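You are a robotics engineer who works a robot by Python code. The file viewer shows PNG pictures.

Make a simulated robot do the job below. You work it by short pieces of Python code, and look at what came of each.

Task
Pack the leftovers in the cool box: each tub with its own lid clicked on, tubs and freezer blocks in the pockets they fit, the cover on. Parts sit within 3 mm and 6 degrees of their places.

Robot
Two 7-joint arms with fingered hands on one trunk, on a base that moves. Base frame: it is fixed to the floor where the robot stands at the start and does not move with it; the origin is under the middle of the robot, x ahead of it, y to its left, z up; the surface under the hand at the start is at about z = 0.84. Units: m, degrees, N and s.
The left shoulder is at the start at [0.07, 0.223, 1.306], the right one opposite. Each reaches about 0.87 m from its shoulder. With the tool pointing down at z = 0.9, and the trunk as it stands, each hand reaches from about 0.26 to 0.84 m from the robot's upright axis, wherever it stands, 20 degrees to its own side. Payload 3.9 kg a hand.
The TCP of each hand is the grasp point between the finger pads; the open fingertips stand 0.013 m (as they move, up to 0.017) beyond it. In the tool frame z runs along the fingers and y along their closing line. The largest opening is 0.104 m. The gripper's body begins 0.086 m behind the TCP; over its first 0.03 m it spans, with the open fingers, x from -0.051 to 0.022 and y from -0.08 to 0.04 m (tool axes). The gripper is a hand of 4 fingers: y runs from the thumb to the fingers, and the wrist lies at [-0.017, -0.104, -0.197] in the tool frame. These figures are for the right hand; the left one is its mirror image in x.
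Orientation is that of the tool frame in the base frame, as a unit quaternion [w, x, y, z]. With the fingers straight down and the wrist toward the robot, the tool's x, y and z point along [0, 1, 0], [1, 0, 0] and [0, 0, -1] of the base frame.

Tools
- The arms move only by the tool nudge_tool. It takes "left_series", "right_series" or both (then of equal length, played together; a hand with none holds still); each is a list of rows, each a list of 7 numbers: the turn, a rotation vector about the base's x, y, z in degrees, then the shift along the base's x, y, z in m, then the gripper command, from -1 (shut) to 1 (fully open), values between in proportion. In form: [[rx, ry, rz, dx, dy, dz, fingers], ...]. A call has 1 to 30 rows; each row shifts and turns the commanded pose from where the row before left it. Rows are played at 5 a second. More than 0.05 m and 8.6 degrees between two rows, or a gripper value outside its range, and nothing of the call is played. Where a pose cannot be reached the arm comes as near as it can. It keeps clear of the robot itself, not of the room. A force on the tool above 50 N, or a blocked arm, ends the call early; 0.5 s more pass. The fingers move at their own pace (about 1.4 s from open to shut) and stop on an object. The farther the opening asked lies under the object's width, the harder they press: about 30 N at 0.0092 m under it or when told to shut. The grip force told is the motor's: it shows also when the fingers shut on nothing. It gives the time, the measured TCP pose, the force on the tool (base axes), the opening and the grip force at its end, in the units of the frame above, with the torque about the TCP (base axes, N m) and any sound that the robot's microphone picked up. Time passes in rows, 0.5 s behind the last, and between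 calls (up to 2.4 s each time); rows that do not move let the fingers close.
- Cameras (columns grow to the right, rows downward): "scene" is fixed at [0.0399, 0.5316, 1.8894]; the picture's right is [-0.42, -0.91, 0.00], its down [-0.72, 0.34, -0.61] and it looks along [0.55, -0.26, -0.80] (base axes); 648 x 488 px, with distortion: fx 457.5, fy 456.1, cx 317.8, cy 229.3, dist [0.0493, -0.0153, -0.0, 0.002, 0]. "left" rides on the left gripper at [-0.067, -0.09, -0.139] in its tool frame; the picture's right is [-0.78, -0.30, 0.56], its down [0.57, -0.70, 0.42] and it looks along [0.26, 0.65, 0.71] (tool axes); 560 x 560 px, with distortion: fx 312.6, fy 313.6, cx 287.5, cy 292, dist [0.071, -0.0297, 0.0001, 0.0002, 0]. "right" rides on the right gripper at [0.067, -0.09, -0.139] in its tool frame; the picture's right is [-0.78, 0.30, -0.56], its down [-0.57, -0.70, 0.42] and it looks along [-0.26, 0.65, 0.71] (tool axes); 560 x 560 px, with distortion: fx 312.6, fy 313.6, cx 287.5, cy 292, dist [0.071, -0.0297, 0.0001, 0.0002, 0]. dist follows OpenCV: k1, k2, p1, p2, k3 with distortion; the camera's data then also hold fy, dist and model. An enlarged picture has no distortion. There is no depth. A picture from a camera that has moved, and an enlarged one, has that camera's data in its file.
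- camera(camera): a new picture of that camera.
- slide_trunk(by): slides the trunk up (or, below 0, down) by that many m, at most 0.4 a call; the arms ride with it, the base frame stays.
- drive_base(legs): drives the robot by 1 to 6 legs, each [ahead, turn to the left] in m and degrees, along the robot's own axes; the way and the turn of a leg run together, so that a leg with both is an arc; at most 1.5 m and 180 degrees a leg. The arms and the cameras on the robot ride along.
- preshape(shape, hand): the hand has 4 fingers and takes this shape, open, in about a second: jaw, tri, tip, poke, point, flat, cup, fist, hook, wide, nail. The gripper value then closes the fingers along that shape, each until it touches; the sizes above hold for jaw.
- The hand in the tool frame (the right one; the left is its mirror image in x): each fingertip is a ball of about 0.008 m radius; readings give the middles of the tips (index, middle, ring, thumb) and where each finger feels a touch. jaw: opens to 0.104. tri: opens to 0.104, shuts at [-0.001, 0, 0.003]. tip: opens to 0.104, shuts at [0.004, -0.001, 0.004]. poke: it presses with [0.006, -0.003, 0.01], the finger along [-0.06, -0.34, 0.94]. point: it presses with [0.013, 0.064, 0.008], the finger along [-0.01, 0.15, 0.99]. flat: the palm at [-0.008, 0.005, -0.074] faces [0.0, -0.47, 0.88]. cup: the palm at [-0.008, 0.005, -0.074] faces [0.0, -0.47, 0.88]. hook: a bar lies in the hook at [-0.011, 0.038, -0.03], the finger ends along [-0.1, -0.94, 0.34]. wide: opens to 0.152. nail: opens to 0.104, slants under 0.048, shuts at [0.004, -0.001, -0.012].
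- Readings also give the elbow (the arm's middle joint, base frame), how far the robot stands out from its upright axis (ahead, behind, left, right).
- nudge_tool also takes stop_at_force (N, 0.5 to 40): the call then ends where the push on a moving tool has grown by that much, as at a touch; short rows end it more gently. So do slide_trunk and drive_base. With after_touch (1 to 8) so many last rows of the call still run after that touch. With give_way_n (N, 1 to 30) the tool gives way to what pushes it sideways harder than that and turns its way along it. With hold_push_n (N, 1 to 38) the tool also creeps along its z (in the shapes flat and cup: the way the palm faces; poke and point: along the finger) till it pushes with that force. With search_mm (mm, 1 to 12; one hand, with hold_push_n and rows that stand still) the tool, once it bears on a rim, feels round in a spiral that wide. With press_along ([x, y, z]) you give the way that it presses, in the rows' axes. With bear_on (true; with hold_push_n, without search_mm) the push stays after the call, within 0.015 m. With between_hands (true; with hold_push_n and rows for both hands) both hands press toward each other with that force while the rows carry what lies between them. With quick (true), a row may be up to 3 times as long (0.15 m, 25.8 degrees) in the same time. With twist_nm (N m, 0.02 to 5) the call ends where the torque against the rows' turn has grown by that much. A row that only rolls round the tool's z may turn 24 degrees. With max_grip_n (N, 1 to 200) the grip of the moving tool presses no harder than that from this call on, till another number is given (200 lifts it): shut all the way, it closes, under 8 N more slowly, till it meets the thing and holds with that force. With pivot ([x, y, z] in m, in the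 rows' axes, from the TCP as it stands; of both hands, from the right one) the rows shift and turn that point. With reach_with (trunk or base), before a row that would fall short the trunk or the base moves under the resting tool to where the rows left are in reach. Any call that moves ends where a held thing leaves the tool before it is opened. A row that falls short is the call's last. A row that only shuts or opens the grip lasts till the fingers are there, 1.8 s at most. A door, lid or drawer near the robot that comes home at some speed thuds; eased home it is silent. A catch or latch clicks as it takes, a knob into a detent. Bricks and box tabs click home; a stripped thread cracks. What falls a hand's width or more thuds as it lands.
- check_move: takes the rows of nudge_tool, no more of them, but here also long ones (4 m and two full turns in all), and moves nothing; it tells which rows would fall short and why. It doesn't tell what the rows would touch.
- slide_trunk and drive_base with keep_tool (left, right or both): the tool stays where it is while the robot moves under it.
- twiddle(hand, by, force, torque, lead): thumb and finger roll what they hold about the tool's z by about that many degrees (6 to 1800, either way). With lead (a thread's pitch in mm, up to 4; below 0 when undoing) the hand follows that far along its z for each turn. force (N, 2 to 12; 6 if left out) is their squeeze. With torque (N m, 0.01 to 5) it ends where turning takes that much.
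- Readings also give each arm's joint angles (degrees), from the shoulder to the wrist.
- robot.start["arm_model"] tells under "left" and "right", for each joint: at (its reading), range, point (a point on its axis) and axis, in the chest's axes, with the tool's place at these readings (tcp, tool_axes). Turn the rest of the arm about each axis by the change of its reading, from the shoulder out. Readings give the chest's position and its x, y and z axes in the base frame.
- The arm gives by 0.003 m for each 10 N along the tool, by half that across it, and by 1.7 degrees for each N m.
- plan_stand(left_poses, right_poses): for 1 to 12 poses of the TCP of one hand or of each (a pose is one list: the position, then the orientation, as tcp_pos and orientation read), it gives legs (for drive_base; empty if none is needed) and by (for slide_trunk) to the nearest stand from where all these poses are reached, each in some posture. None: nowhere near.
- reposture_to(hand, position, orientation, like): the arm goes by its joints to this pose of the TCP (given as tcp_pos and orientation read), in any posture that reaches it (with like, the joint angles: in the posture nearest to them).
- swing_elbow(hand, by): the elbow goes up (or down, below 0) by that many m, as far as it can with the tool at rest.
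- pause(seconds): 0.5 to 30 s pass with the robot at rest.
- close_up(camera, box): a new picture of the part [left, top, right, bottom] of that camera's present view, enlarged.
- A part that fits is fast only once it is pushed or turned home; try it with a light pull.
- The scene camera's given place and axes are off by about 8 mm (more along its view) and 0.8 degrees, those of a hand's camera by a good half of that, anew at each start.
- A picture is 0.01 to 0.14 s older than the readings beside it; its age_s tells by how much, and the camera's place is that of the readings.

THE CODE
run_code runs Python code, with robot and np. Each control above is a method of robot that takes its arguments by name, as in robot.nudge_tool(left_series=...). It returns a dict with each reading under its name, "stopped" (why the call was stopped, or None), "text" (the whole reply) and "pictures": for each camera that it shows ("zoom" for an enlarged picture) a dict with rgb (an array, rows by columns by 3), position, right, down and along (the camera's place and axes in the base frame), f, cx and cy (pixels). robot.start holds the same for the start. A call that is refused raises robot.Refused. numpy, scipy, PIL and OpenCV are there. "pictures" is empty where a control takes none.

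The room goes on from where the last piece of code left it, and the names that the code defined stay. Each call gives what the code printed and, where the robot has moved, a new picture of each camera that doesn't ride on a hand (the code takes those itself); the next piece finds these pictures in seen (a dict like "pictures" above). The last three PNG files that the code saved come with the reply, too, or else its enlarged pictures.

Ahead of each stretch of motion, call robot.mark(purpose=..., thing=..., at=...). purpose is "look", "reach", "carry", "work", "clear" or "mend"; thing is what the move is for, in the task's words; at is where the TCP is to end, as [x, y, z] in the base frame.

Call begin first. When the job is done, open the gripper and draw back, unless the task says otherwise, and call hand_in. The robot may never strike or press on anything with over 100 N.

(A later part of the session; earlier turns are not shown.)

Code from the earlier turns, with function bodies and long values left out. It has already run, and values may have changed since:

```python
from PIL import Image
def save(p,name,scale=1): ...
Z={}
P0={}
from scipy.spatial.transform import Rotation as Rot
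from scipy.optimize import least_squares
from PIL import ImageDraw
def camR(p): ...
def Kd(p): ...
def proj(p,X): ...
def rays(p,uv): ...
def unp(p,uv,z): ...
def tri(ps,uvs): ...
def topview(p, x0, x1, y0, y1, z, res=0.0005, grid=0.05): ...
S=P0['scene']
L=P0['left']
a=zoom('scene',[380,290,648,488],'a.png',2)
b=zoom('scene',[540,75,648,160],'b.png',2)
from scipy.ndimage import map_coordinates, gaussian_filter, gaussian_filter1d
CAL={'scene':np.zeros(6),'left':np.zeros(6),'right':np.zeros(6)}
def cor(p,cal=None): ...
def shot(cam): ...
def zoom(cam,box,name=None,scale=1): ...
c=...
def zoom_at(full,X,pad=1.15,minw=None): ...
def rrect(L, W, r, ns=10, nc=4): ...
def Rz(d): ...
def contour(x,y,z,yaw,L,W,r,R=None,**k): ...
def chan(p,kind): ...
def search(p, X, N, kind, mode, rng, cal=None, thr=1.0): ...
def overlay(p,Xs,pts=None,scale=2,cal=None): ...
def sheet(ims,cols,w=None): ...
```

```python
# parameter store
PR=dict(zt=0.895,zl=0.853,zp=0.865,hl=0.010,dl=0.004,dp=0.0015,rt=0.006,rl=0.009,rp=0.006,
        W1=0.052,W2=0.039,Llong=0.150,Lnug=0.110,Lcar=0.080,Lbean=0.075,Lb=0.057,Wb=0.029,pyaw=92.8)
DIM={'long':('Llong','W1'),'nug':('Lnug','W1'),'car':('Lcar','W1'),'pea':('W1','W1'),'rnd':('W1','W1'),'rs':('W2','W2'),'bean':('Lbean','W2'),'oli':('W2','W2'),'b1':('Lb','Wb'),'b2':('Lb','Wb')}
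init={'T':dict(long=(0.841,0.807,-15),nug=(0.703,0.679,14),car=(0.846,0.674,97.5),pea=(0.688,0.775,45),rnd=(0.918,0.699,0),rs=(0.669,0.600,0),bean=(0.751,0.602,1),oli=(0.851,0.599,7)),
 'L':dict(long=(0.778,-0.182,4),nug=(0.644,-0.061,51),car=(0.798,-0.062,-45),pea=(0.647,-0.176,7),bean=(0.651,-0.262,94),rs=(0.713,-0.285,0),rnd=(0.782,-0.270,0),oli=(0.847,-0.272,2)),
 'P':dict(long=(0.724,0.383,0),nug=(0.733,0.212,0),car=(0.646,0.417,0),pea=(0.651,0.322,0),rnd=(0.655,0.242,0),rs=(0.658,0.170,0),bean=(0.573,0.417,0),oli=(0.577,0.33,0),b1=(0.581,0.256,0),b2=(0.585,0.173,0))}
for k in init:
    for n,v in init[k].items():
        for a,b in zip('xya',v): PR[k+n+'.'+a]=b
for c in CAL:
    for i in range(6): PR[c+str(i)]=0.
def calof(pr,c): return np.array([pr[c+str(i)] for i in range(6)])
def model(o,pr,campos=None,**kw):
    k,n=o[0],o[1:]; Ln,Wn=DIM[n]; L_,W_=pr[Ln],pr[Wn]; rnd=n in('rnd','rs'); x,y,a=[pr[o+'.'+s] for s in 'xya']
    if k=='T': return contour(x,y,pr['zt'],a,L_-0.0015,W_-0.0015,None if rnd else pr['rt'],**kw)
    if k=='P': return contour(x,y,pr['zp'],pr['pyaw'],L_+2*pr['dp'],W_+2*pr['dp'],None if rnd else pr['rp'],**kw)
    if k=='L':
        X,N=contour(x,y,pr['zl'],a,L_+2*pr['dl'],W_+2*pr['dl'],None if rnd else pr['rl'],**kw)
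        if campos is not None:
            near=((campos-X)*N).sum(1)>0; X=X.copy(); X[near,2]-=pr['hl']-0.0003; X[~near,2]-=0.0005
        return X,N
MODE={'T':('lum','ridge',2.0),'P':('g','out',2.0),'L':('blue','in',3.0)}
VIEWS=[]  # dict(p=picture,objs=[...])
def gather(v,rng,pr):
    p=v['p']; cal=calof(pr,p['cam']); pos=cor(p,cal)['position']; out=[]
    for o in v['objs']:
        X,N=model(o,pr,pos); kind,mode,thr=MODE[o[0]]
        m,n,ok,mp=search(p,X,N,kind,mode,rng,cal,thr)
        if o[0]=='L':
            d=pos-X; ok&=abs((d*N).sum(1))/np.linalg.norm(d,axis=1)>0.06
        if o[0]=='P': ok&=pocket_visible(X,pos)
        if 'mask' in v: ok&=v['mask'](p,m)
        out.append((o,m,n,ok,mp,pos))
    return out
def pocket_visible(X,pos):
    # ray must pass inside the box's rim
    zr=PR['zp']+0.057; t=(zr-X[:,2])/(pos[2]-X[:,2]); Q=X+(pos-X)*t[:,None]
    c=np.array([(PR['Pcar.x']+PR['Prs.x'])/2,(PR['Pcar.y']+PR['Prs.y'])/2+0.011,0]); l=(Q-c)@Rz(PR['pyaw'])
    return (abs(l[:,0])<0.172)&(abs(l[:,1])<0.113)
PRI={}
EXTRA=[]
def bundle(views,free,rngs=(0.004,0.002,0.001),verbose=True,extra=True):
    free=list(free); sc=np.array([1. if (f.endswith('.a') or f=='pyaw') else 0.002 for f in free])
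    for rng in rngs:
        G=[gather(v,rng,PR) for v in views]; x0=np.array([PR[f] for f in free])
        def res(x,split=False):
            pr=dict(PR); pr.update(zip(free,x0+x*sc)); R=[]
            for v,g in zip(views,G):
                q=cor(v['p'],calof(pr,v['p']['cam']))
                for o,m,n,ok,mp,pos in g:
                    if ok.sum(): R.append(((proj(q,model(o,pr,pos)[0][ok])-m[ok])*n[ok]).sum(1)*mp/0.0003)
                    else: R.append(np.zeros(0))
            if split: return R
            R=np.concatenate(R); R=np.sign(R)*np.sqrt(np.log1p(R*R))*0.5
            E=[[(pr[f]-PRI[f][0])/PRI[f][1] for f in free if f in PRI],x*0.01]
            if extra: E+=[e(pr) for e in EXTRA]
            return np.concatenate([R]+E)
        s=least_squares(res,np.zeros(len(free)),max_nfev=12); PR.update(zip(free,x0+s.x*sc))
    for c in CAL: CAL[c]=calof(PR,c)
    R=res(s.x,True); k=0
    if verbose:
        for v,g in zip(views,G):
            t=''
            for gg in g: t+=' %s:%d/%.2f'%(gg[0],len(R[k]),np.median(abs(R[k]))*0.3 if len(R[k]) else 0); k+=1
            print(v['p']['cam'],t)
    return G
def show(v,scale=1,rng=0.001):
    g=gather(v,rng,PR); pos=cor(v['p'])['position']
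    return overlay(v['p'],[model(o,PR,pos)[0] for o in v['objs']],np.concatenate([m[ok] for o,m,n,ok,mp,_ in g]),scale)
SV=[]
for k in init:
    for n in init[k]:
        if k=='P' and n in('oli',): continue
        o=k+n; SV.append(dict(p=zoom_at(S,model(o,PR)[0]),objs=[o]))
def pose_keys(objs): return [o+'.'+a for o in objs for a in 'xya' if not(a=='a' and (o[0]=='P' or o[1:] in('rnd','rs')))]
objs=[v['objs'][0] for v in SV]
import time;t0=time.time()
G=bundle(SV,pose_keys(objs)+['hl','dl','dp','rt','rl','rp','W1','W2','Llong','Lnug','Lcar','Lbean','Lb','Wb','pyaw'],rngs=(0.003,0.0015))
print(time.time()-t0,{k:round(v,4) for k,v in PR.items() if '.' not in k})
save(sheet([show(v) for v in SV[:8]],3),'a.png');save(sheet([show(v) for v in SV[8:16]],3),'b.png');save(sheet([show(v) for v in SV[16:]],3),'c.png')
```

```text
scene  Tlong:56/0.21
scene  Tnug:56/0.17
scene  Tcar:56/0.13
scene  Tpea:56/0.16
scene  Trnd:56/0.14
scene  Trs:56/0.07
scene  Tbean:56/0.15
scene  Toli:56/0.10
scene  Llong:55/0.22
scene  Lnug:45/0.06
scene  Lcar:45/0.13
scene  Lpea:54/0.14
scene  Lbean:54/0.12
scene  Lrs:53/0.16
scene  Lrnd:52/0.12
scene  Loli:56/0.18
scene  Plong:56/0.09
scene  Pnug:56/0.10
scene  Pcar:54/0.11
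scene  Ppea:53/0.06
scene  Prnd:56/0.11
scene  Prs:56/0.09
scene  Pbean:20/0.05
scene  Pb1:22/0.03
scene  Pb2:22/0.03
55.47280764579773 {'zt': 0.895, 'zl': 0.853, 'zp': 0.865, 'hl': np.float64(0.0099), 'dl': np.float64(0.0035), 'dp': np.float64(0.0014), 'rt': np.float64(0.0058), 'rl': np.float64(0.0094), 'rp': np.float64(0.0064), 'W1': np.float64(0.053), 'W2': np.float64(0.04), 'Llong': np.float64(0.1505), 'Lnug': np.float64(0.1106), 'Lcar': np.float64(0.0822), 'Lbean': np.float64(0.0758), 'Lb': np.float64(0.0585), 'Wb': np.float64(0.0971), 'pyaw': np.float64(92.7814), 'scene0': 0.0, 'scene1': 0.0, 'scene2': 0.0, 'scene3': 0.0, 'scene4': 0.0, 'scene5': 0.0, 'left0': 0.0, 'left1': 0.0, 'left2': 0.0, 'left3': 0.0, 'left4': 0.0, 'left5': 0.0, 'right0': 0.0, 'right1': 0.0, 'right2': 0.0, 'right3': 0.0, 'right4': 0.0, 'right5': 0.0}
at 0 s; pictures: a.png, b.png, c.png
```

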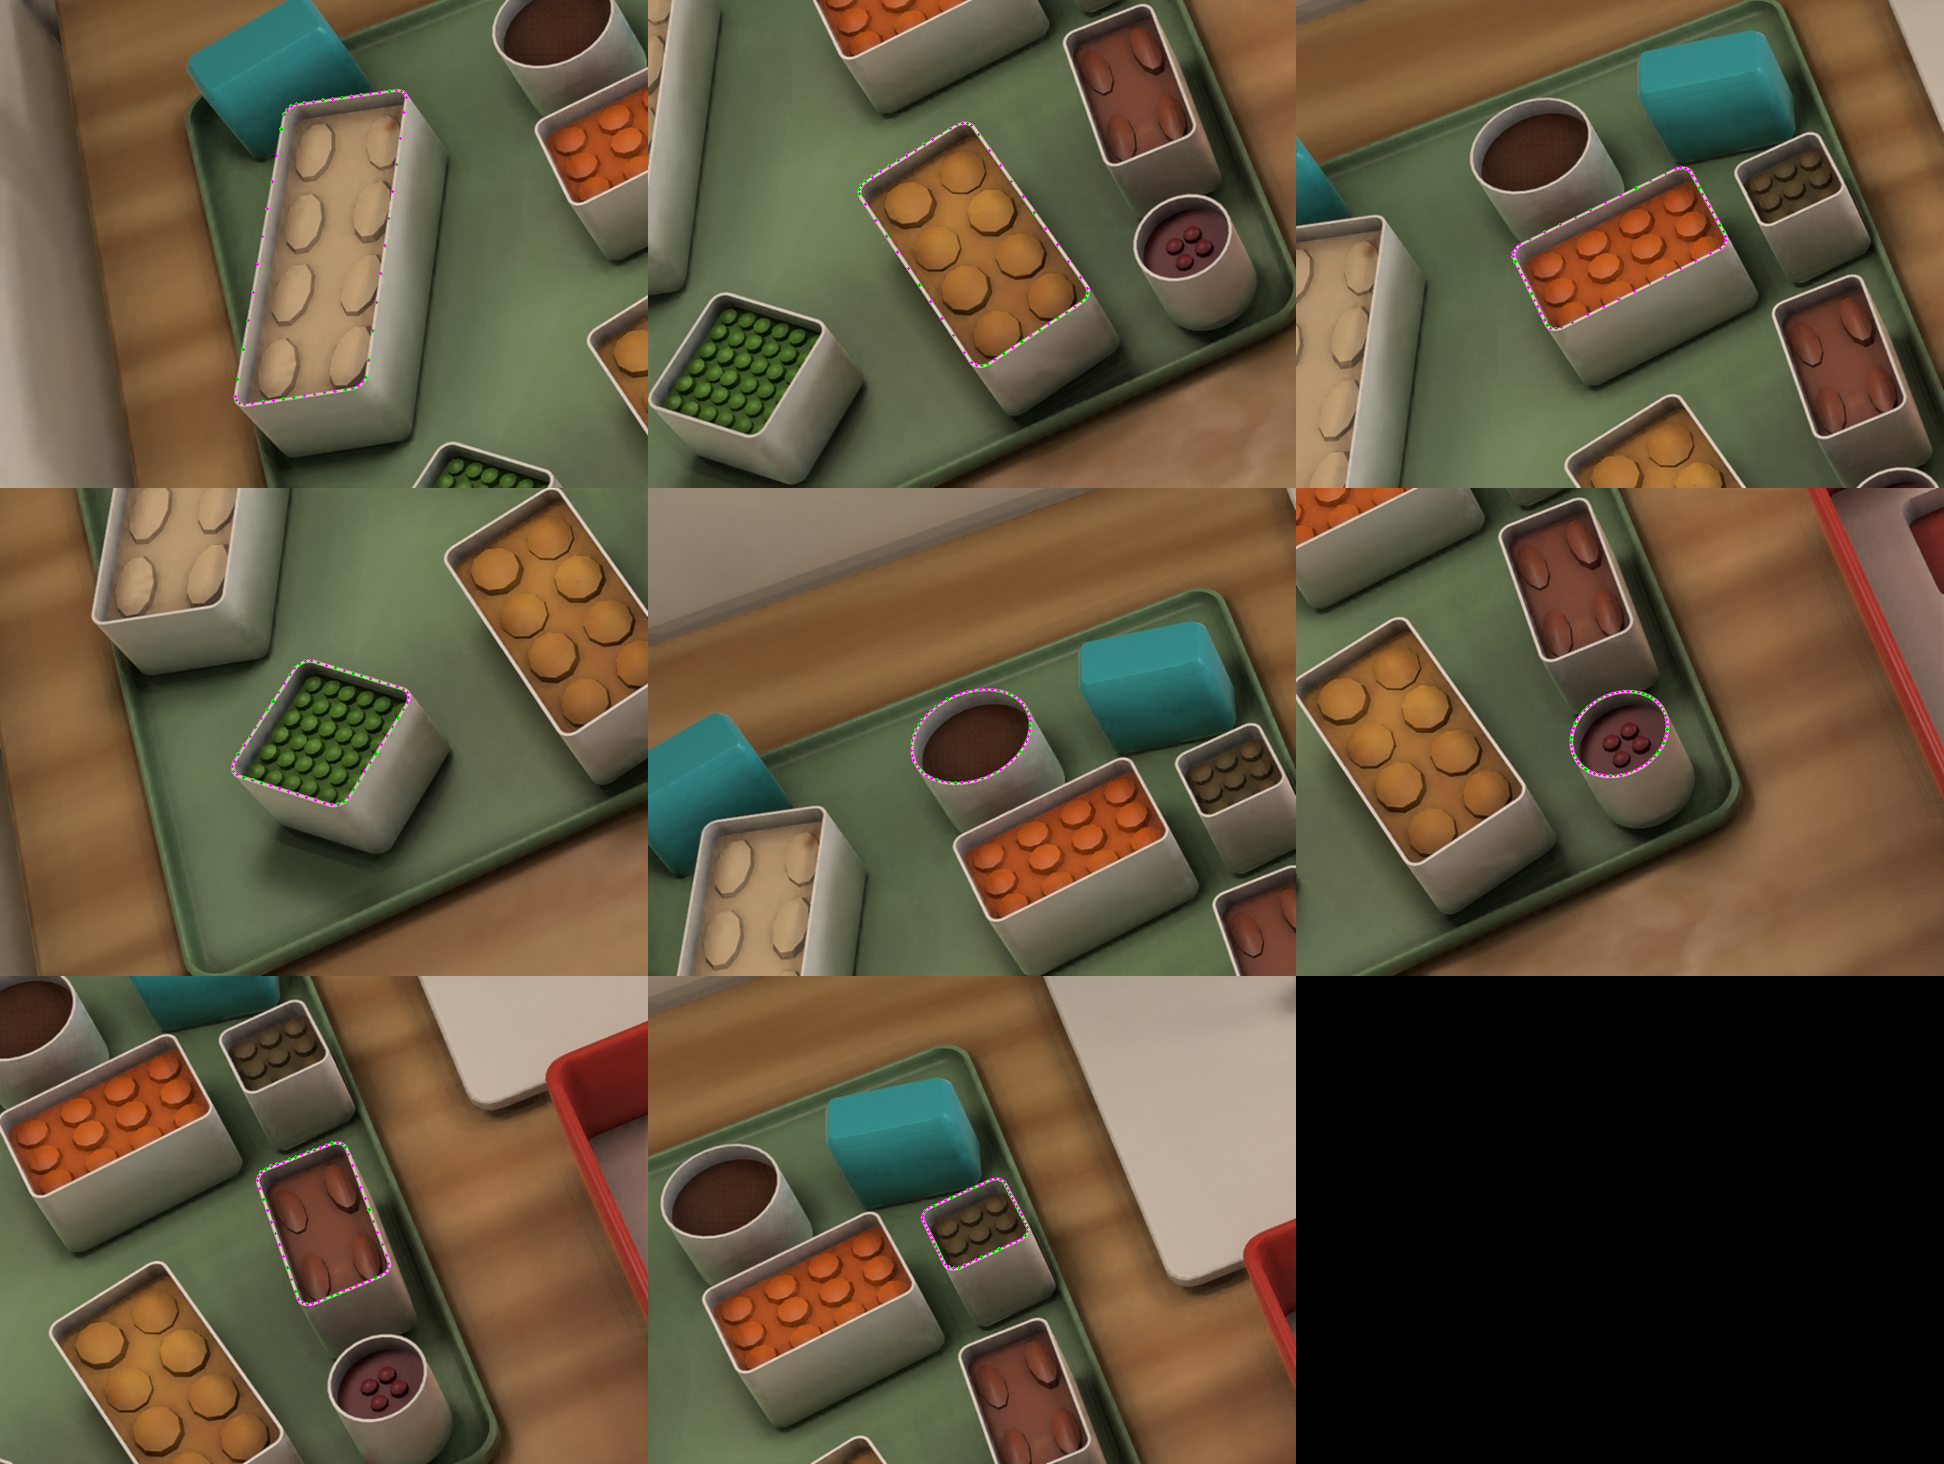

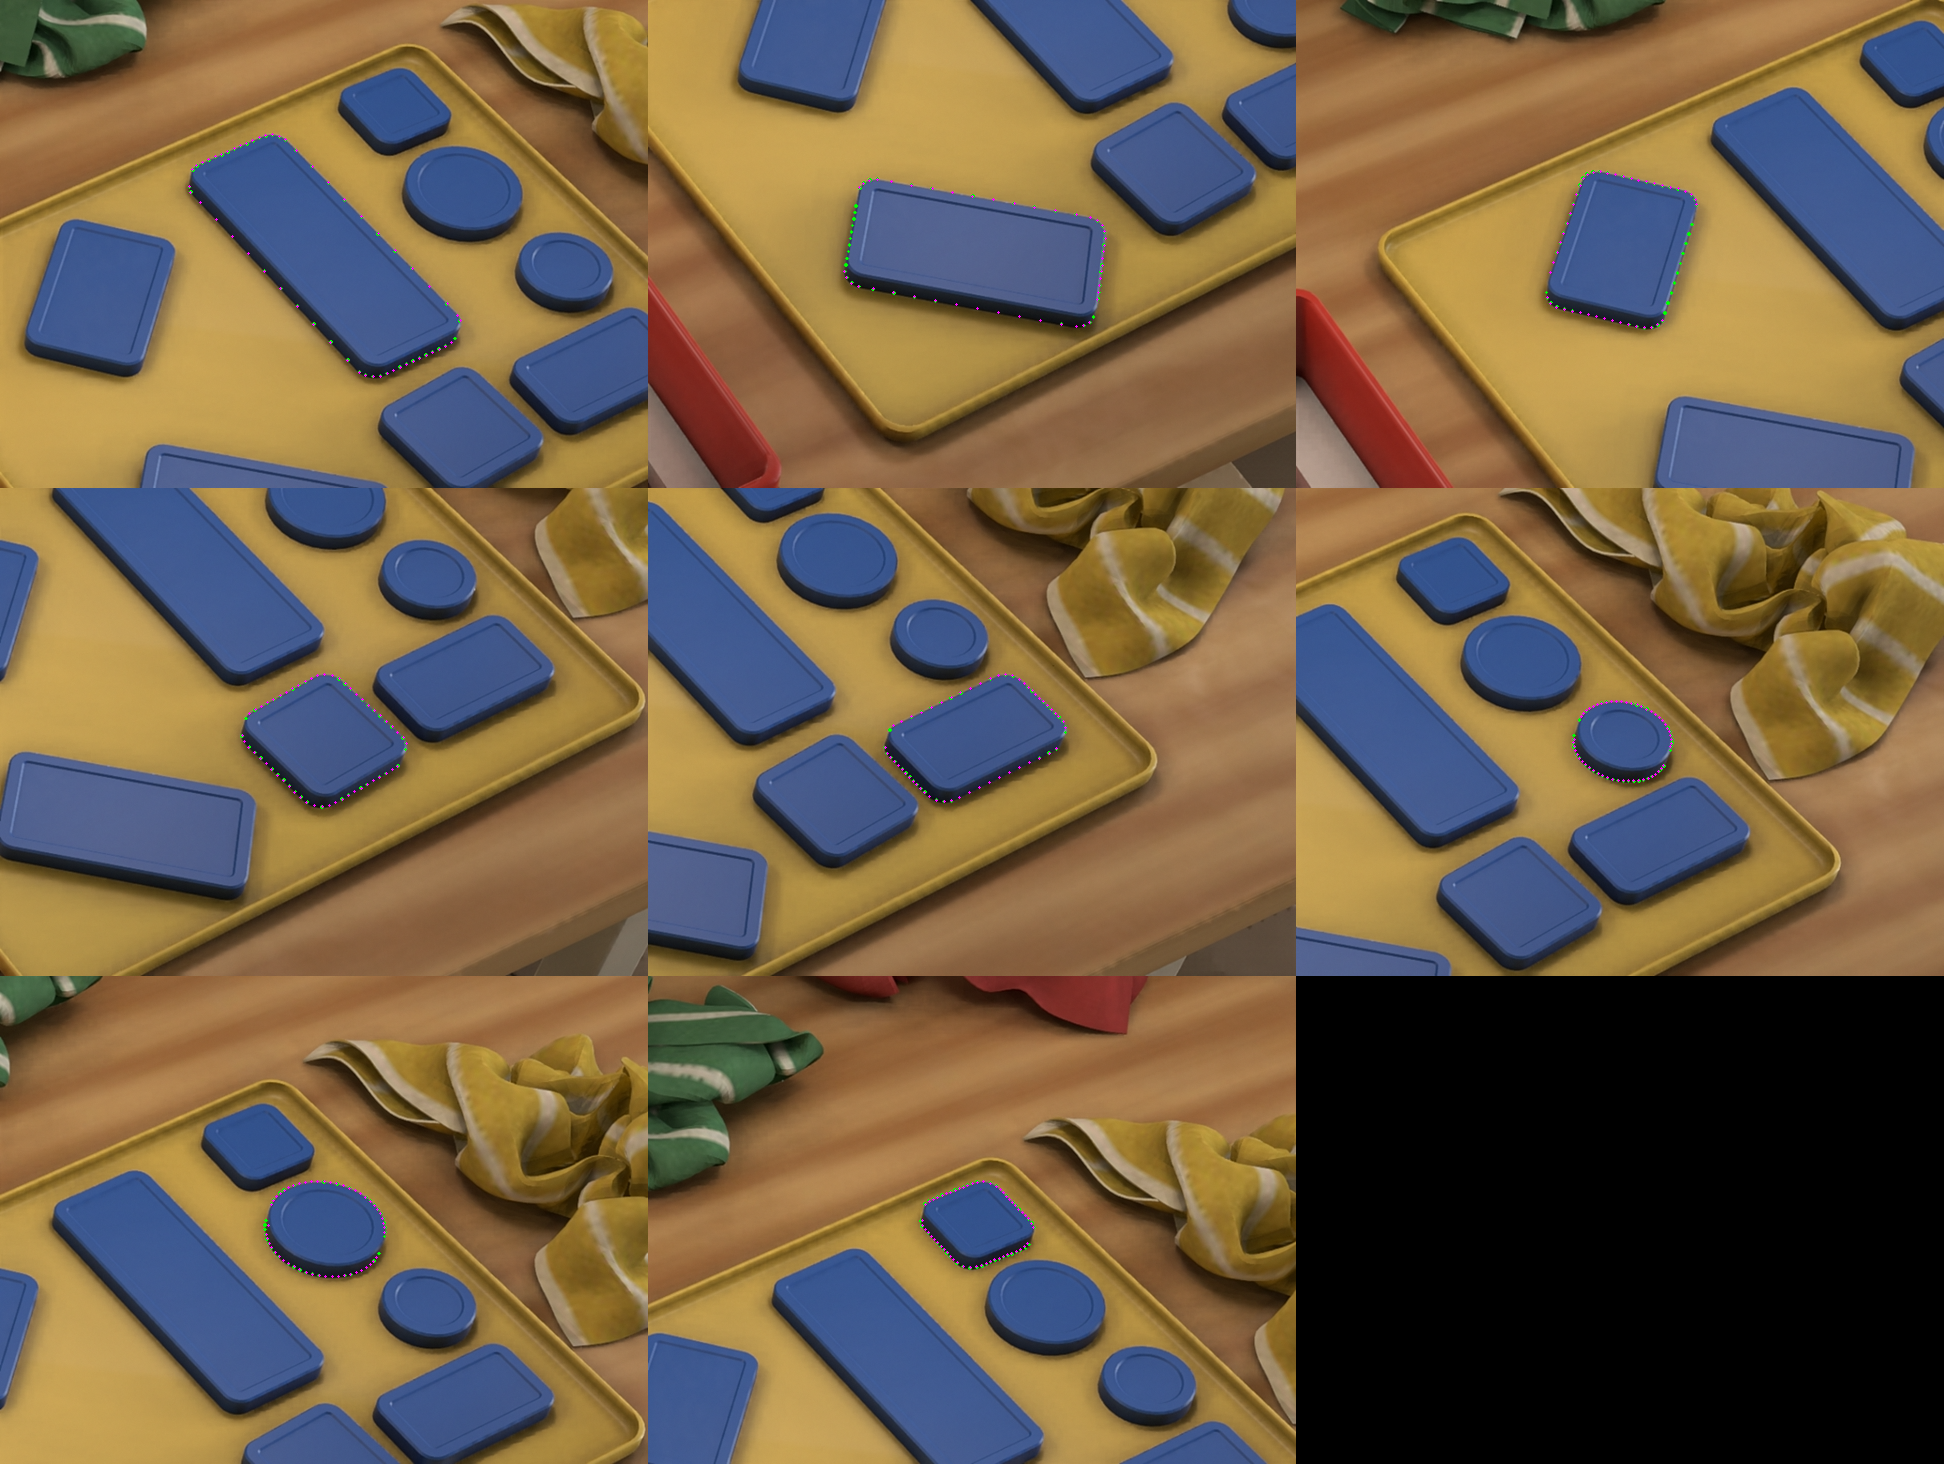

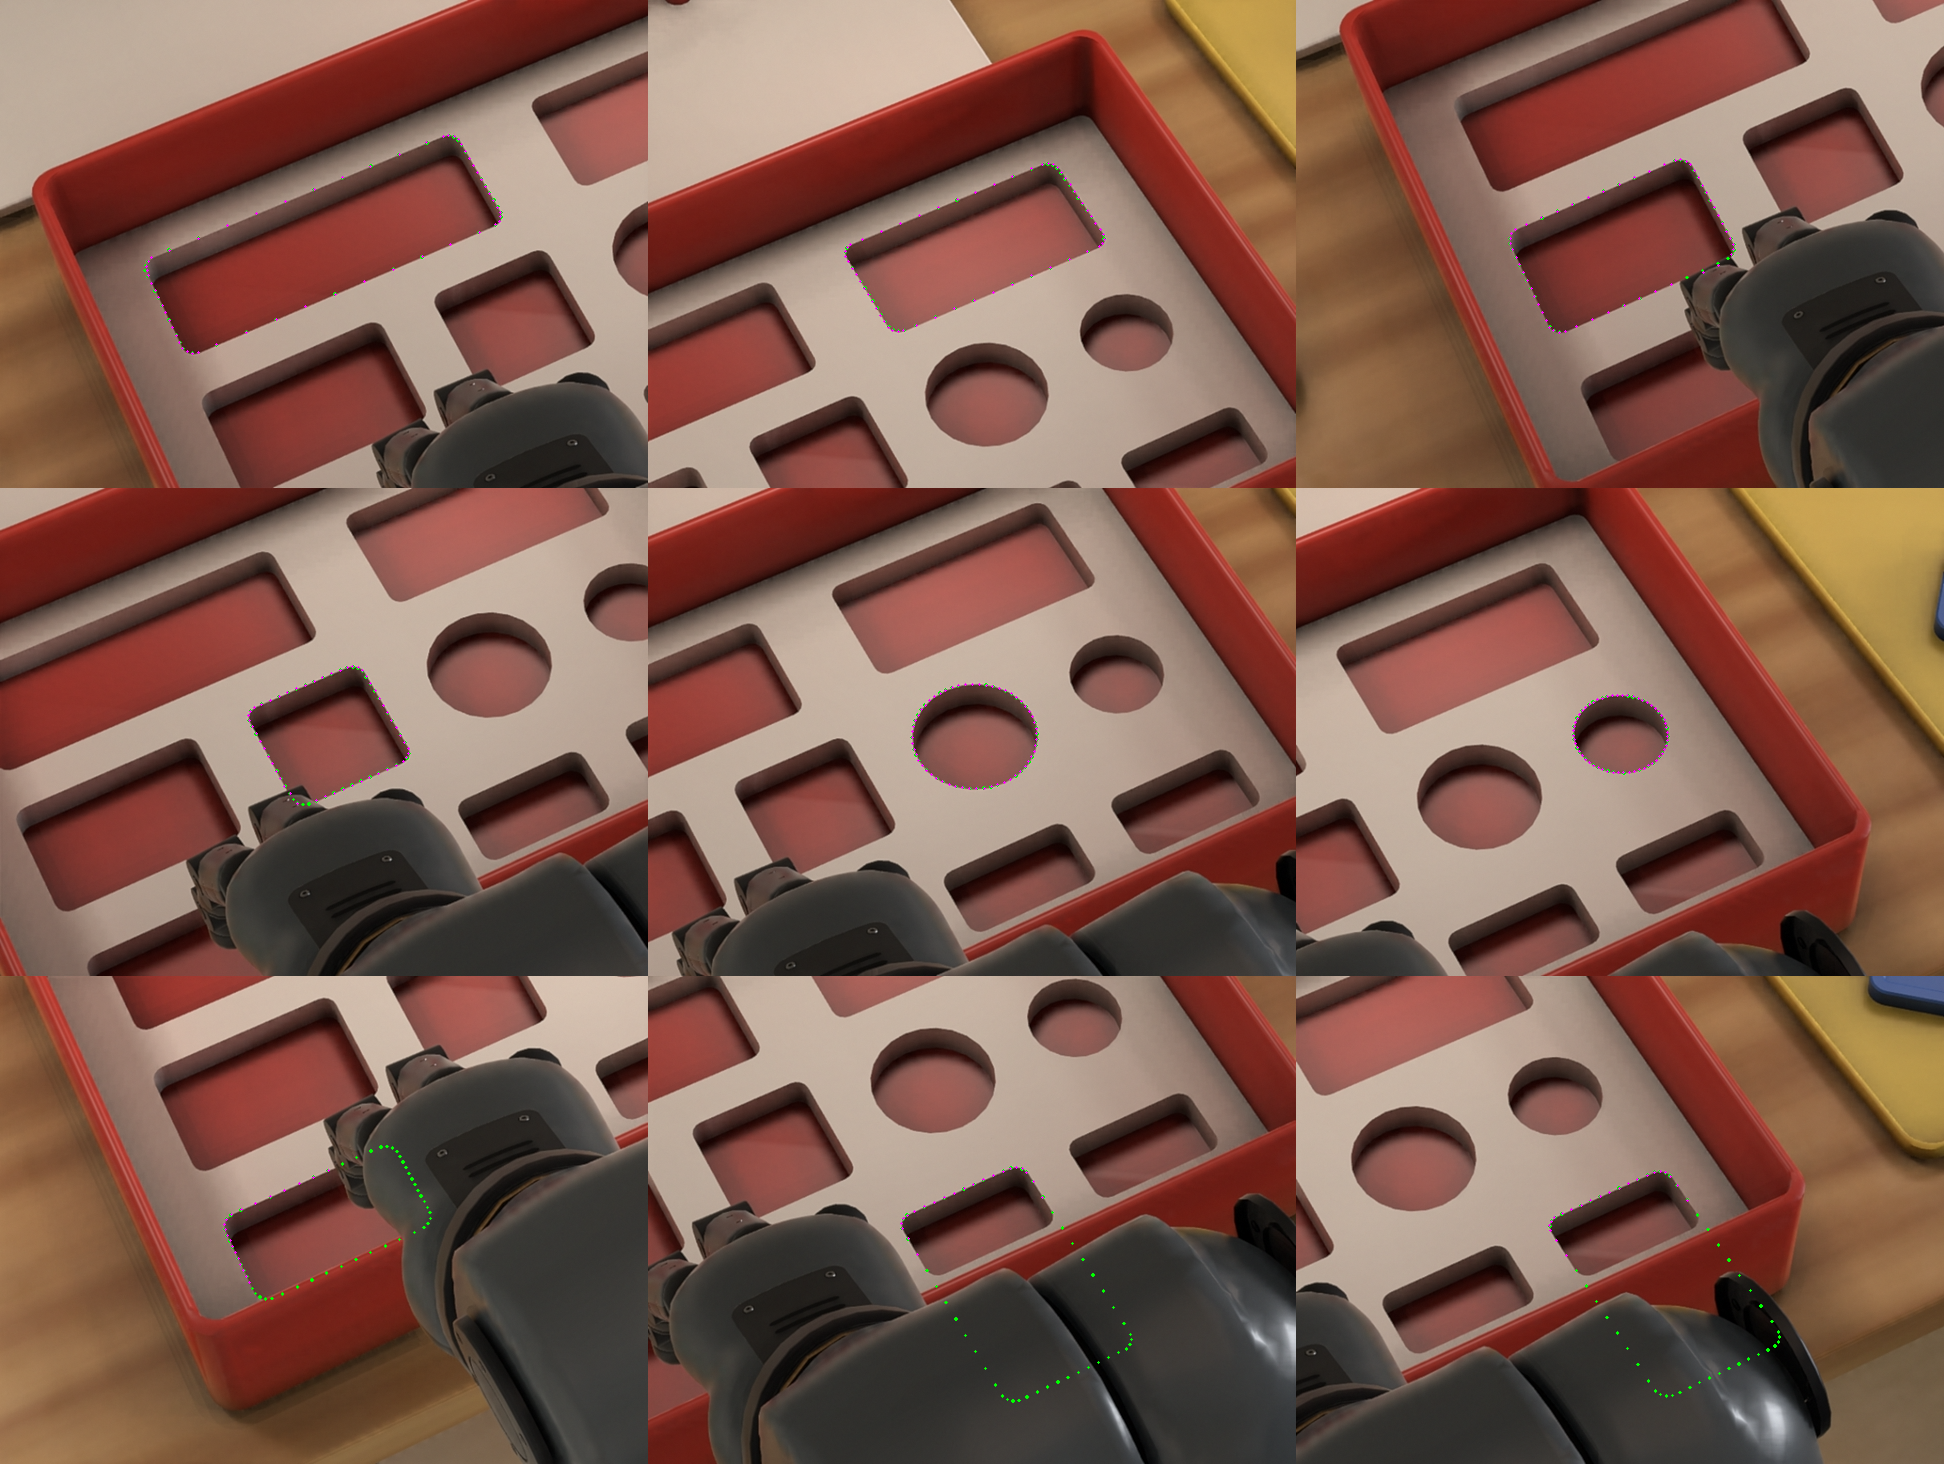

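```python
import os; print(os.cpu_count())
PR.update({'Wb':0.029,'Pb1.x':0.581,'Pb1.y':0.256,'Pb2.x':0.585,'Pb2.y':0.173})
Zc=zoom('scene',[165,145,330,265],'a.png',2)
Zb=zoom('scene',[50,205,190,270],'b.png',2)
Zl=zoom('left',[210,70,460,320],'c.png',2)
```

```text
2
at 0 s; pictures: a.png, b.png, c.png
```

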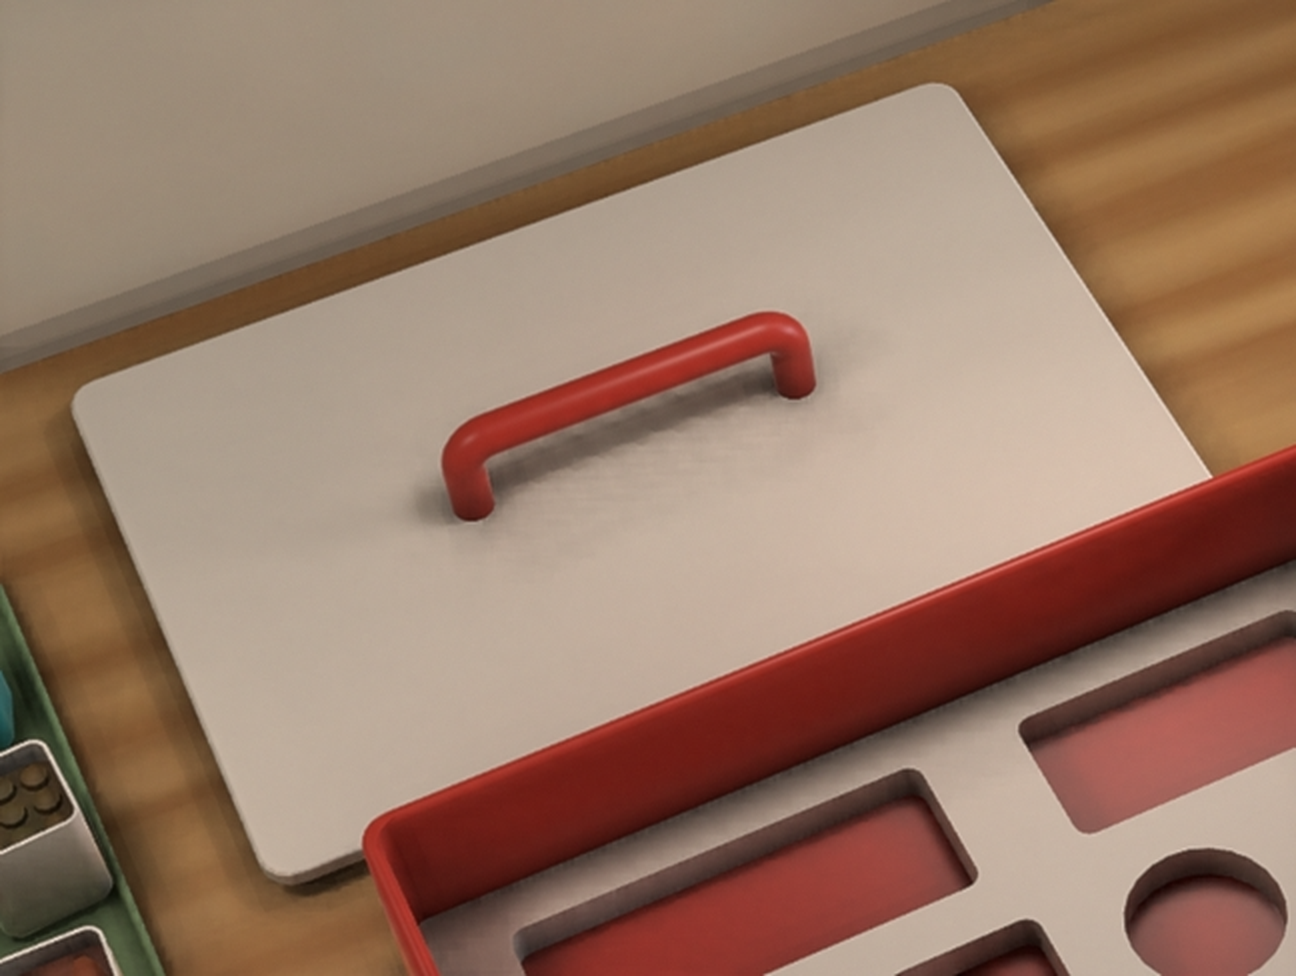

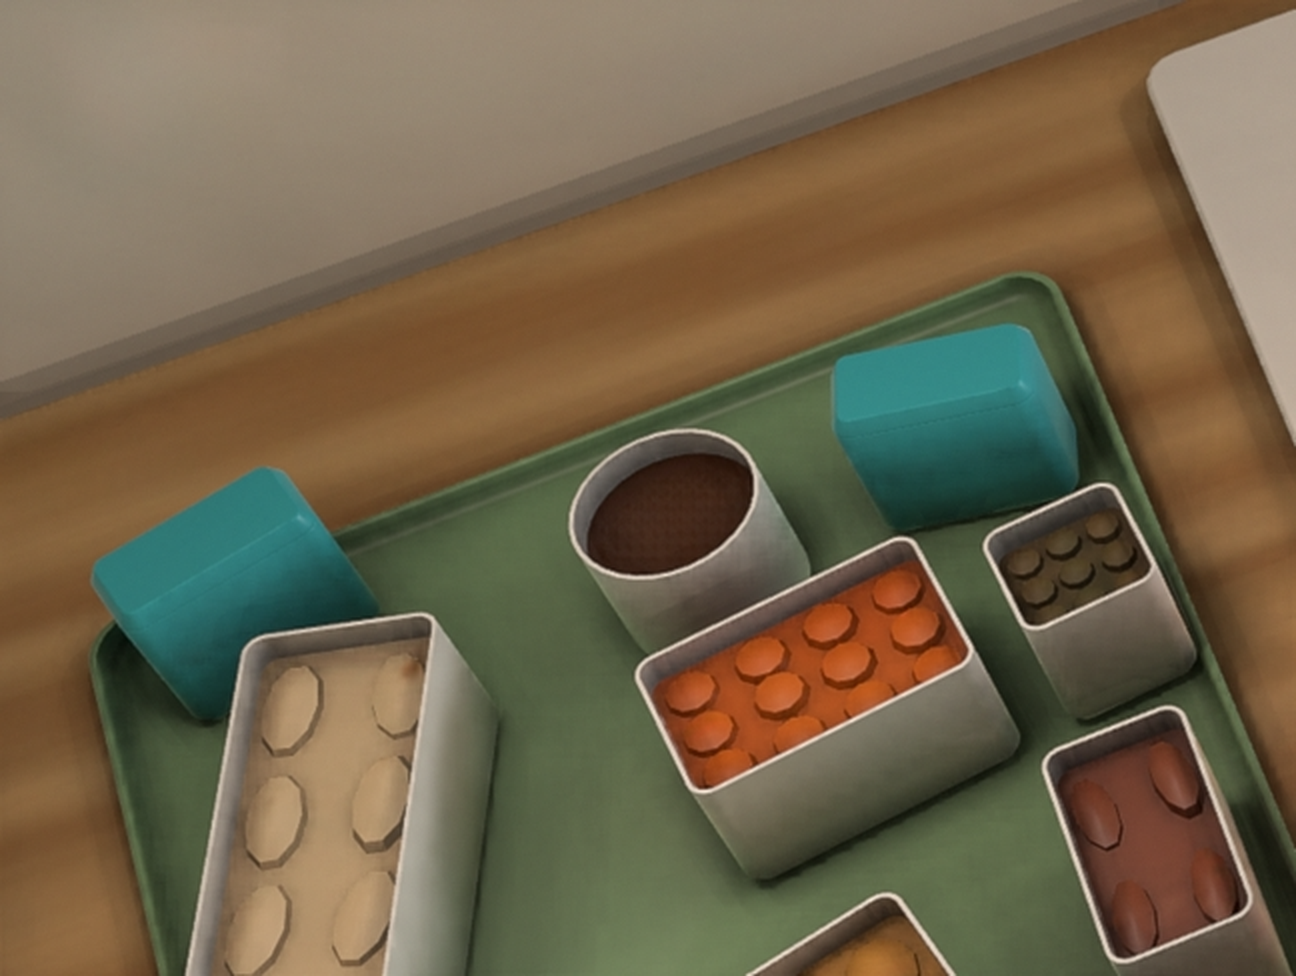

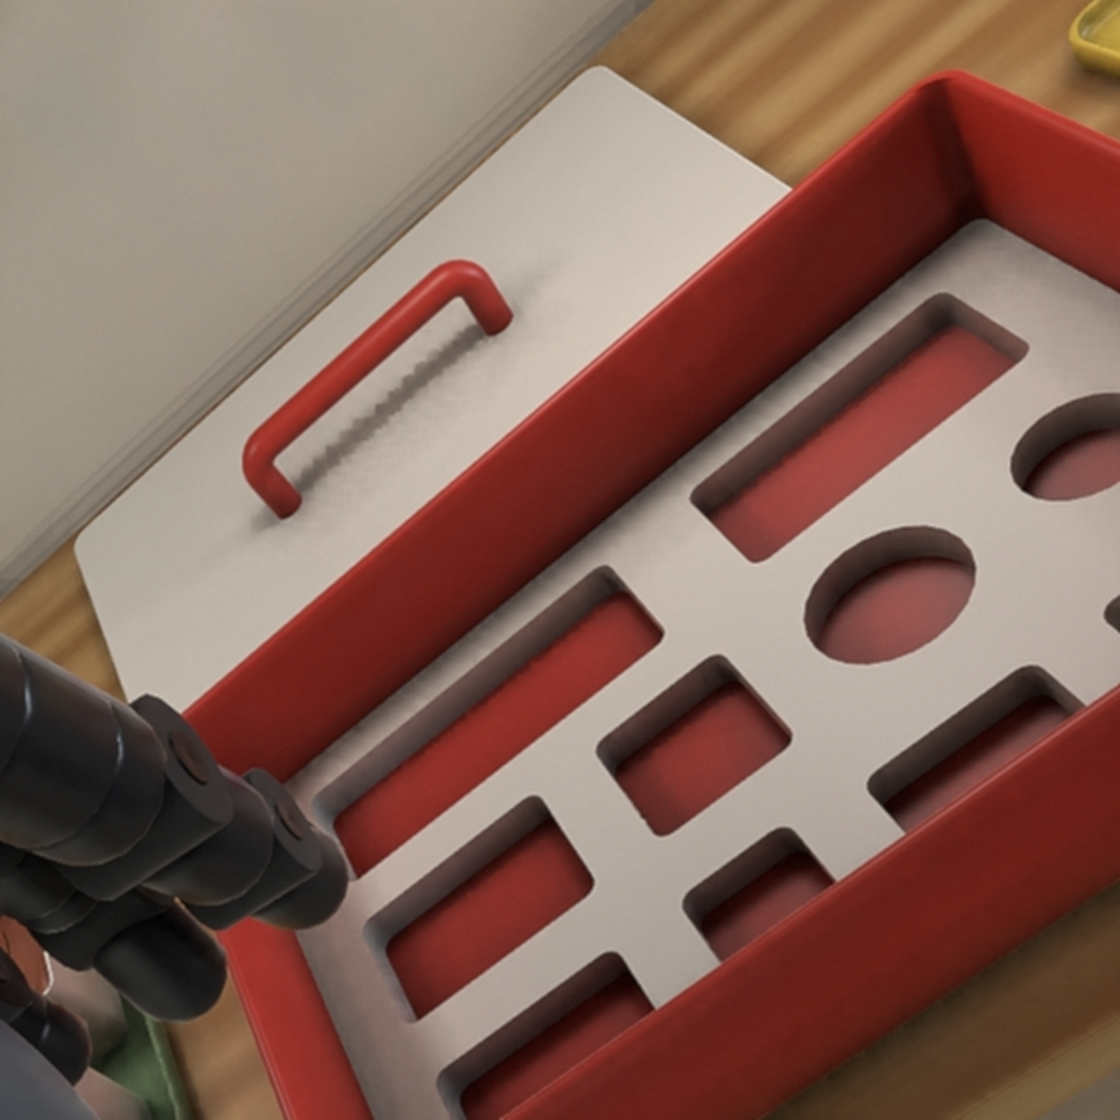

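```python
AM=robot.start['arm_model']
def rodr(a,t):
    K=np.array([[0,-a[2],a[1]],[a[2],0,-a[0]],[-a[1],a[0],0]]); return np.eye(3)+np.sin(t)*K+(1-np.cos(t))*K@K
AX={h:np.array(AM[h]['axis'])/np.linalg.norm(AM[h]['axis'],axis=1)[:,None] for h in AM}
def fk(h,q):
    m=AM[h];R=np.eye(3);t=np.zeros(3);pts=[];axs=[]
    for i in range(7):
        p=np.array(m['point'][i]);a=AX[h][i];pts.append(R@p+t);axs.append(R@a)
        Ri=rodr(a,np.radians(q[i]-m['at'][i])); t=R@(p-Ri@p)+t; R=R@Ri
    return R@np.array(m['tcp'])+t,R@np.array(m['tool_axes']).T,np.array(pts),np.array(axs)
def toolR(yaw,pitch=0,roll=0):
    # yaw: direction of tool y; pitch>0 leans the fingers forward (wrist back and down)
    return Rz(yaw)@Rot.from_euler('y',-pitch,degrees=True).as_matrix()@Rot.from_euler('x',roll,degrees=True).as_matrix()@np.array([[0,1,0],[1,0,0],[0,0,-1.]])
def ik(h,stand,pos,R,q0=None,w=0.0003):
    C=Rz(stand[2]);c=np.array([stand[0],stand[1],stand[3]]);pl=C.T@(np.array(pos)-c);Rl=C.T@R
    rg=np.array(AM[h]['range']);mid=rg.mean(1);hw=(rg[:,1]-rg[:,0])/2
    def res(q):
        p,Rr_,_,_=fk(h,q); return np.r_[p-pl,0.3*Rot.from_matrix(Rr_@Rl.T).as_rotvec(),w*((q-mid)/hw)**3*3]
    def jac(q):
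        p,Rr_,pts,axs=fk(h,q); return np.r_[np.r_[np.cross(axs,p-pts).T,0.3*axs.T]*np.pi/180,np.diag(w*9*((q-mid)/hw)**2/hw)]
    q0=np.clip(AM[h]['at'] if q0 is None else q0,rg[:,0]+.1,rg[:,1]-.1)
    s=least_squares(res,q0,jac,bounds=(rg[:,0],rg[:,1]),max_nfev=60)
    _,_,pts,_=fk(h,s.x)
    return s.x,np.linalg.norm(s.fun[:6]),pts@C.T+c
p,R_,pts,_=fk('right',AM['right']['at']); print(np.linalg.norm(pts[1]-pts[3]),np.linalg.norm(pts[3]-pts[5]),np.linalg.norm(pts[1]-pts[5]))
for j4 in (2,20,30,40,50,60,144):
    q=list(AM['right']['at']);q[3]=j4;pts=fk('right',q)[2];print(j4,np.linalg.norm(pts[1]-pts[5]).round(3),end='; ')
def xy(o): return [PR[o+'.x'],PR[o+'.y']]
KEY=[('Llong',-86,.853),('Tlong',75,.9),('Plong',3,.9),('Lnug',-39,.853),('Tnug',104,.9),('Pnug',3,.9),('Lcar',-45,.853),('Tcar',7.5,.9),('Tcar',97.5,.9),('Pcar',93,.9),
('Lpea',7,.853),('Tpea',45,.9),('Ppea',93,.9),('Lrnd',-60,.853),('Trnd',40,.9),('Prnd',45,.9),('Lrs',-60,.853),('Trs',60,.9),('Prs',45,.9),('Prs',-45,.9),('Lbean',4,.853),('Lbean',-86,.853),('Tbean',1,.9),('Pbean',93,.9),('Pbean',3,.9),('Loli',-88,.853),('Loli',2,.853),('Toli',7,.9),('Poli',93,.9),('Pb1',3,.9),('Pb2',3,.9),('Pb2',-87,.9)]
def report(st):
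    print('\nstand',st)
    for o,yaw,z in KEY+[((0.955,0.82),18,.89),((0.93,0.617),-10,.89),((0.945,0.345),1,.9)]:
        p=(xy(o) if isinstance(o,str) else list(o))+[z]
        q,e,pts=ik('right',st,p,toolR(yaw)); print(o,yaw,'err %.3f'%e,q.round(0),'elbow',pts[3].round(2))
report((0.2,0.34,65,1.25))
```

```text
0.2907645267222259 0.3509139495659869 0.4117688793485977
2 0.635; 20 0.64; 30 0.636; 40 0.628; 50 0.615; 60 0.597; 144 0.295; 
stand (0.2, 0.34, 65, 1.25)
Llong -86 err 0.000 [-28.  20.  84.  75.  -4. -75.  63.] elbow [0.48 0.13 1.02]
Tlong 75 err 0.000 [ 32.  43. -19.  72.  49. -58.   1.] elbow [0.66 0.39 1.09]
Plong 3 err 0.000 [-42.   5.  11. 142. -12. -78.  48.] elbow [0.37 0.14 1.02]
Lnug -39 err 0.000 [-47. -21.  74. 121.  25. -58.  22.] elbow [0.26 0.18 1.04]
Tnug 104 err 0.000 [  1.  50.  -6. 113.  62. -65. -18.] elbow [0.65 0.25 1.06]
Pnug 3 err 0.000 [-53. -10.  40. 143.  18. -65.  19.] elbow [0.29 0.14 1.05]
Lcar -45 err 0.000 [-24.   5.  83. 100.   8. -68.  27.] elbow [0.42 0.18 0.99]
Tcar 7.5 err 0.000 [ 15.  18.   4.  91. -14. -86.  55.] elbow [0.55 0.37 0.99]
Tcar 97.5 err 0.000 [ 12.  57.  -6.  88.  76. -63. -31.] elbow [0.68 0.28 1.1 ]
Pcar 93 err 0.005 [  -7.  -23.   51.  144.   31. -115.  -69.] elbow [0.34 0.34 0.97]
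Lpea 7 err 0.000 [-40.   7. 106.  80.  65. -80. -57.] elbow [0.38 0.1  1.04]
Tpea 45 err 0.000 [ 19.  41. -32. 105.  14. -78.  61.] elbow [0.64 0.35 1.05]
Ppea 93 err 0.000 [-63.  16.  40. 144.  80. -72. -55.] elbow [0.37 0.05 1.12]
Lrnd -60 err 0.000 [-36.  31.  91.  52.  19. -54.  26.] elbow [0.5  0.09 1.07]
Trnd 40 err 0.000 [ 18.  37.  -0.  81.  21. -67.  27.] elbow [0.63 0.35 1.04]
Prnd 45 err 0.026 [-66.  -8.  43. 144.  62. -61. -31.] elbow [0.26 0.1  1.11]
Lrs -60 err 0.000 [-36.  22.  99.  61.  20. -56.  18.] elbow [0.46 0.09 1.05]
Trs 60 err 0.000 [-20.  29.  -5. 134.  13. -74.  24.] elbow [0.52 0.18 1.  ]
Prs 45 err 0.000 [-49. -20.  68. 142.  67. -81. -46.] elbow [0.26 0.17 1.05]
Prs -45 err 0.016 [-54. -23.  28. 144. -20. -77.  65.] elbow [0.24 0.19 1.06]
Lbean 4 err 0.000 [-50.  27. 106.  42.  71. -75. -70.] elbow [0.44 0.04 1.11]
Lbean -86 err 0.000 [-36.  11.  94.  76.   6. -68.  51.] elbow [0.41 0.11 1.03]
Tbean 1 err 0.000 [ -1.   7.   0. 113. -26. -95.  58.] elbow [0.48 0.32 0.96]
Pbean 93 err 0.055 [ -23.  -23.   37.  144.   36. -107.  -65.] elbow [0.31 0.28 0.99]
Pbean 3 err 0.015 [-66. -23. -29. 144. -55. -62.  51.] elbow [0.2  0.19 1.1 ]
Loli -88 err 0.006 [-43.  65.  -6.  20.  90. -43.  77.] elbow [0.6  0.09 1.16]
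Loli 2 err 0.050 [-49.  52.  77.  21.  89. -53. -62.] elbow [0.56 0.05 1.17]
Toli 7 err 0.000 [  5.  17.  10. 103. -12. -86.  49.] elbow [0.54 0.32 0.98]
Poli 93 err 0.048 [-66.   9.  35. 144.  80. -72. -62.] elbow [0.33 0.06 1.12]
Pb1 3 err 0.085 [-66. -23.   7. 144. -15. -54.  30.] elbow [0.21 0.18 1.09]
Pb2 3 err 0.078 [-66. -23.  42. 144.  36. -59.   2.] elbow [0.22 0.16 1.1 ]
Pb2 -87 err 0.019 [ -52.  -23.   19.  144.  -32. -106.  103.] elbow [0.24 0.2  1.05]
(0.955, 0.82) 18 err 0.000 [ 61.  39. -67.  28.  50. -49.  65.] elbow [0.65 0.51 1.17]
(0.93, 0.617) -10 err 0.000 [ 24.  13.  23.  77. -27. -82.  55.] elbow [0.55 0.42 1.01]
(0.945, 0.345) 1 err 0.000 [-15.  25.  38. 106.  10. -76.  33.] elbow [0.53 0.2  1.  ]
at 0 s; pictures: none, as the robot has not moved
```

```python
RG=np.array(AM['right']['range'])
def good(st,p,R,q0=None):
    q,e,pts=ik('right',st,p,R,q0,w=0.001)
    m=np.minimum(q-RG[:,0],RG[:,1]-q)
    return (e<0.003 and m.min()>3.5 and q[3]>32),q,pts
def intervals(B,zc,items):
    for o,yaw,z,z2 in items:
        p=(xy(o) if isinstance(o,str) else list(o)); s=''
        for h in range(-10,91,10):
            ok=all(good((B[0],B[1],h,zc),p+[zz],toolR(yaw))[0] for zz in (z,z2)); s+='#' if ok else '.'
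        print('%-16s %6.1f %s'%(o,yaw,s))
IT=[(o,y,z,0.99 if o[0]=='P' else z+0.07) for o,y,z in KEY]+[((0.955,0.82),18,.89,.96),((0.93,0.617),-10,.89,.96),((0.945,0.345),1,.9,.99),('Poli',-87,.9,.99),('Pb1',-87,.9,.99),('Pb1',93,.9,.99),('Pb2',93,.9,.99),('Pcar',3,.9,.99),('Poli',3,.9,.99),('Ppea',3,.9,.99),('Ppea',-87,.9,.99),('Pcar',-87,.9,.99),('Pbean',-87,.9,.99)]
t0=time.time();print(' '*24+'-0123456789');intervals((0.17,0.33),1.305,IT);print(time.time()-t0)
```

```text
-0123456789
Llong             -86.0 ##########.
Tlong              75.0 .......####
Plong               3.0 ########..#
Lnug              -39.0 ###########
Tnug              104.0 ...########
Pnug                3.0 ######...#.
Lcar              -45.0 ###########
Tcar                7.5 .....######
Tcar               97.5 ......#####
Pcar               93.0 #######....
Lpea                7.0 ##########.
Tpea               45.0 ....#######
Ppea               93.0 ######...##
Lrnd              -60.0 ########...
Trnd               40.0 ......#####
Prnd               45.0 ####..#....
Lrs               -60.0 #########..
Trs                60.0 ###########
Prs                45.0 ####.......
Prs               -45.0 #####......
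Lbean               4.0 ########...
Lbean             -86.0 ##########.
Tbean               1.0 ..#########
Pbean              93.0 ####.......
Pbean               3.0 ######.....
Loli              -88.0 ...........
Loli                2.0 ...........
Toli                7.0 ...########
Poli               93.0 ###........
Pb1                 3.0 ###........
Pb2                 3.0 ##.........
Pb2               -87.0 ...........
(0.955, 0.82)      18.0 ..........#
(0.93, 0.617)     -10.0 ......#####
(0.945, 0.345)      1.0 ..#########
Poli              -87.0 ...........
Pb1               -87.0 ...........
Pb1                93.0 ###........
Pb2                93.0 ####....##.
Pcar                3.0 #######....
Poli                3.0 ####.......
Ppea                3.0 #####......
Ppea              -87.0 ...........
Pcar              -87.0 ...........
Pbean             -87.0 ...........
43.72450089454651
at 0 s; pictures: none, as the robot has not moved
```

```python
k=1296/268
def apx(u,v): return (380+u/k,290+v/k)
print('rack foot',unp(S,apx(335,283),0.0))
for z in (0.08,0.12,0.16): print('low shelf corner',z,unp(S,apx(400,225),z),unp(S,(163,472),z))
for z in (0.4,0.45,0.5): print('mid shelf corner',z,unp(S,apx(512,22),z),unp(S,(148,463),z))
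print('table leg foot',unp(S,(570,281),0))
for z in (0.1,0.2,0.3): print('base',z,unp(S,[apx(92,850),apx(280,682),apx(100,940),apx(790,872),apx(868,970)],z).round(3).tolist())
print('table front',unp(S,[(72,442),(200,389),(420,275),(600,193)],0.84))
print('wall floor line (left cam)',unp(L,[(345,520),(130,540),(350,560)],0.0))
save(topview(S,-0.3,0.9,-0.7,1.3,0.0,0.0015,0.1),'a.png')
save(topview(L,-0.3,0.9,-0.7,1.3,0.0,0.0015,0.1),'b.png')
```

```text
rack foot [[ 0.5198 -0.3155  0.    ]]
low shelf corner 0.08 [[ 0.52   -0.3612  0.08  ]] [[0.5482 0.8936 0.08  ]]
low shelf corner 0.12 [[ 0.5094 -0.3414  0.12  ]] [[0.5369 0.8856 0.12  ]]
low shelf corner 0.16 [[ 0.4987 -0.3217  0.16  ]] [[0.5257 0.8776 0.16  ]]
mid shelf corner 0.4 [[ 0.5353 -0.3781  0.4   ]] [[0.5002 0.8635 0.4   ]]
mid shelf corner 0.45 [[ 0.5186 -0.3475  0.45  ]] [[0.4847 0.8524 0.45  ]]
mid shelf corner 0.5 [[ 0.502 -0.317  0.5  ]] [[0.4693 0.8413 0.5   ]]
table leg foot [[ 0.5646 -1.0226  0.    ]]
base 0.1 [[0.213, 0.139, 0.1], [0.251, -0.049, 0.1], [0.162, 0.164, 0.1], [-0.003, -0.305, 0.1], [-0.072, -0.311, 0.1]]
base 0.2 [[0.203, 0.161, 0.2], [0.239, -0.016, 0.2], [0.155, 0.184, 0.2], [-0.001, -0.259, 0.2], [-0.066, -0.264, 0.2]]
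base 0.3 [[0.193, 0.183, 0.3], [0.227, 0.016, 0.3], [0.148, 0.205, 0.3], [0.002, -0.212, 0.3], [-0.059, -0.217, 0.3]]
table front [[ 0.4727  0.9001  0.84  ]
 [ 0.4644  0.6282  0.84  ]
 [ 0.5098  0.0115  0.84  ]
 [ 0.5307 -0.6335  0.84  ]]
wall floor line (left cam) [[0.4055 0.9398 0.    ]
 [0.7129 2.0996 0.    ]
 [0.3064 0.9708 0.    ]]
at 0 s; pictures: a.png, b.png
```

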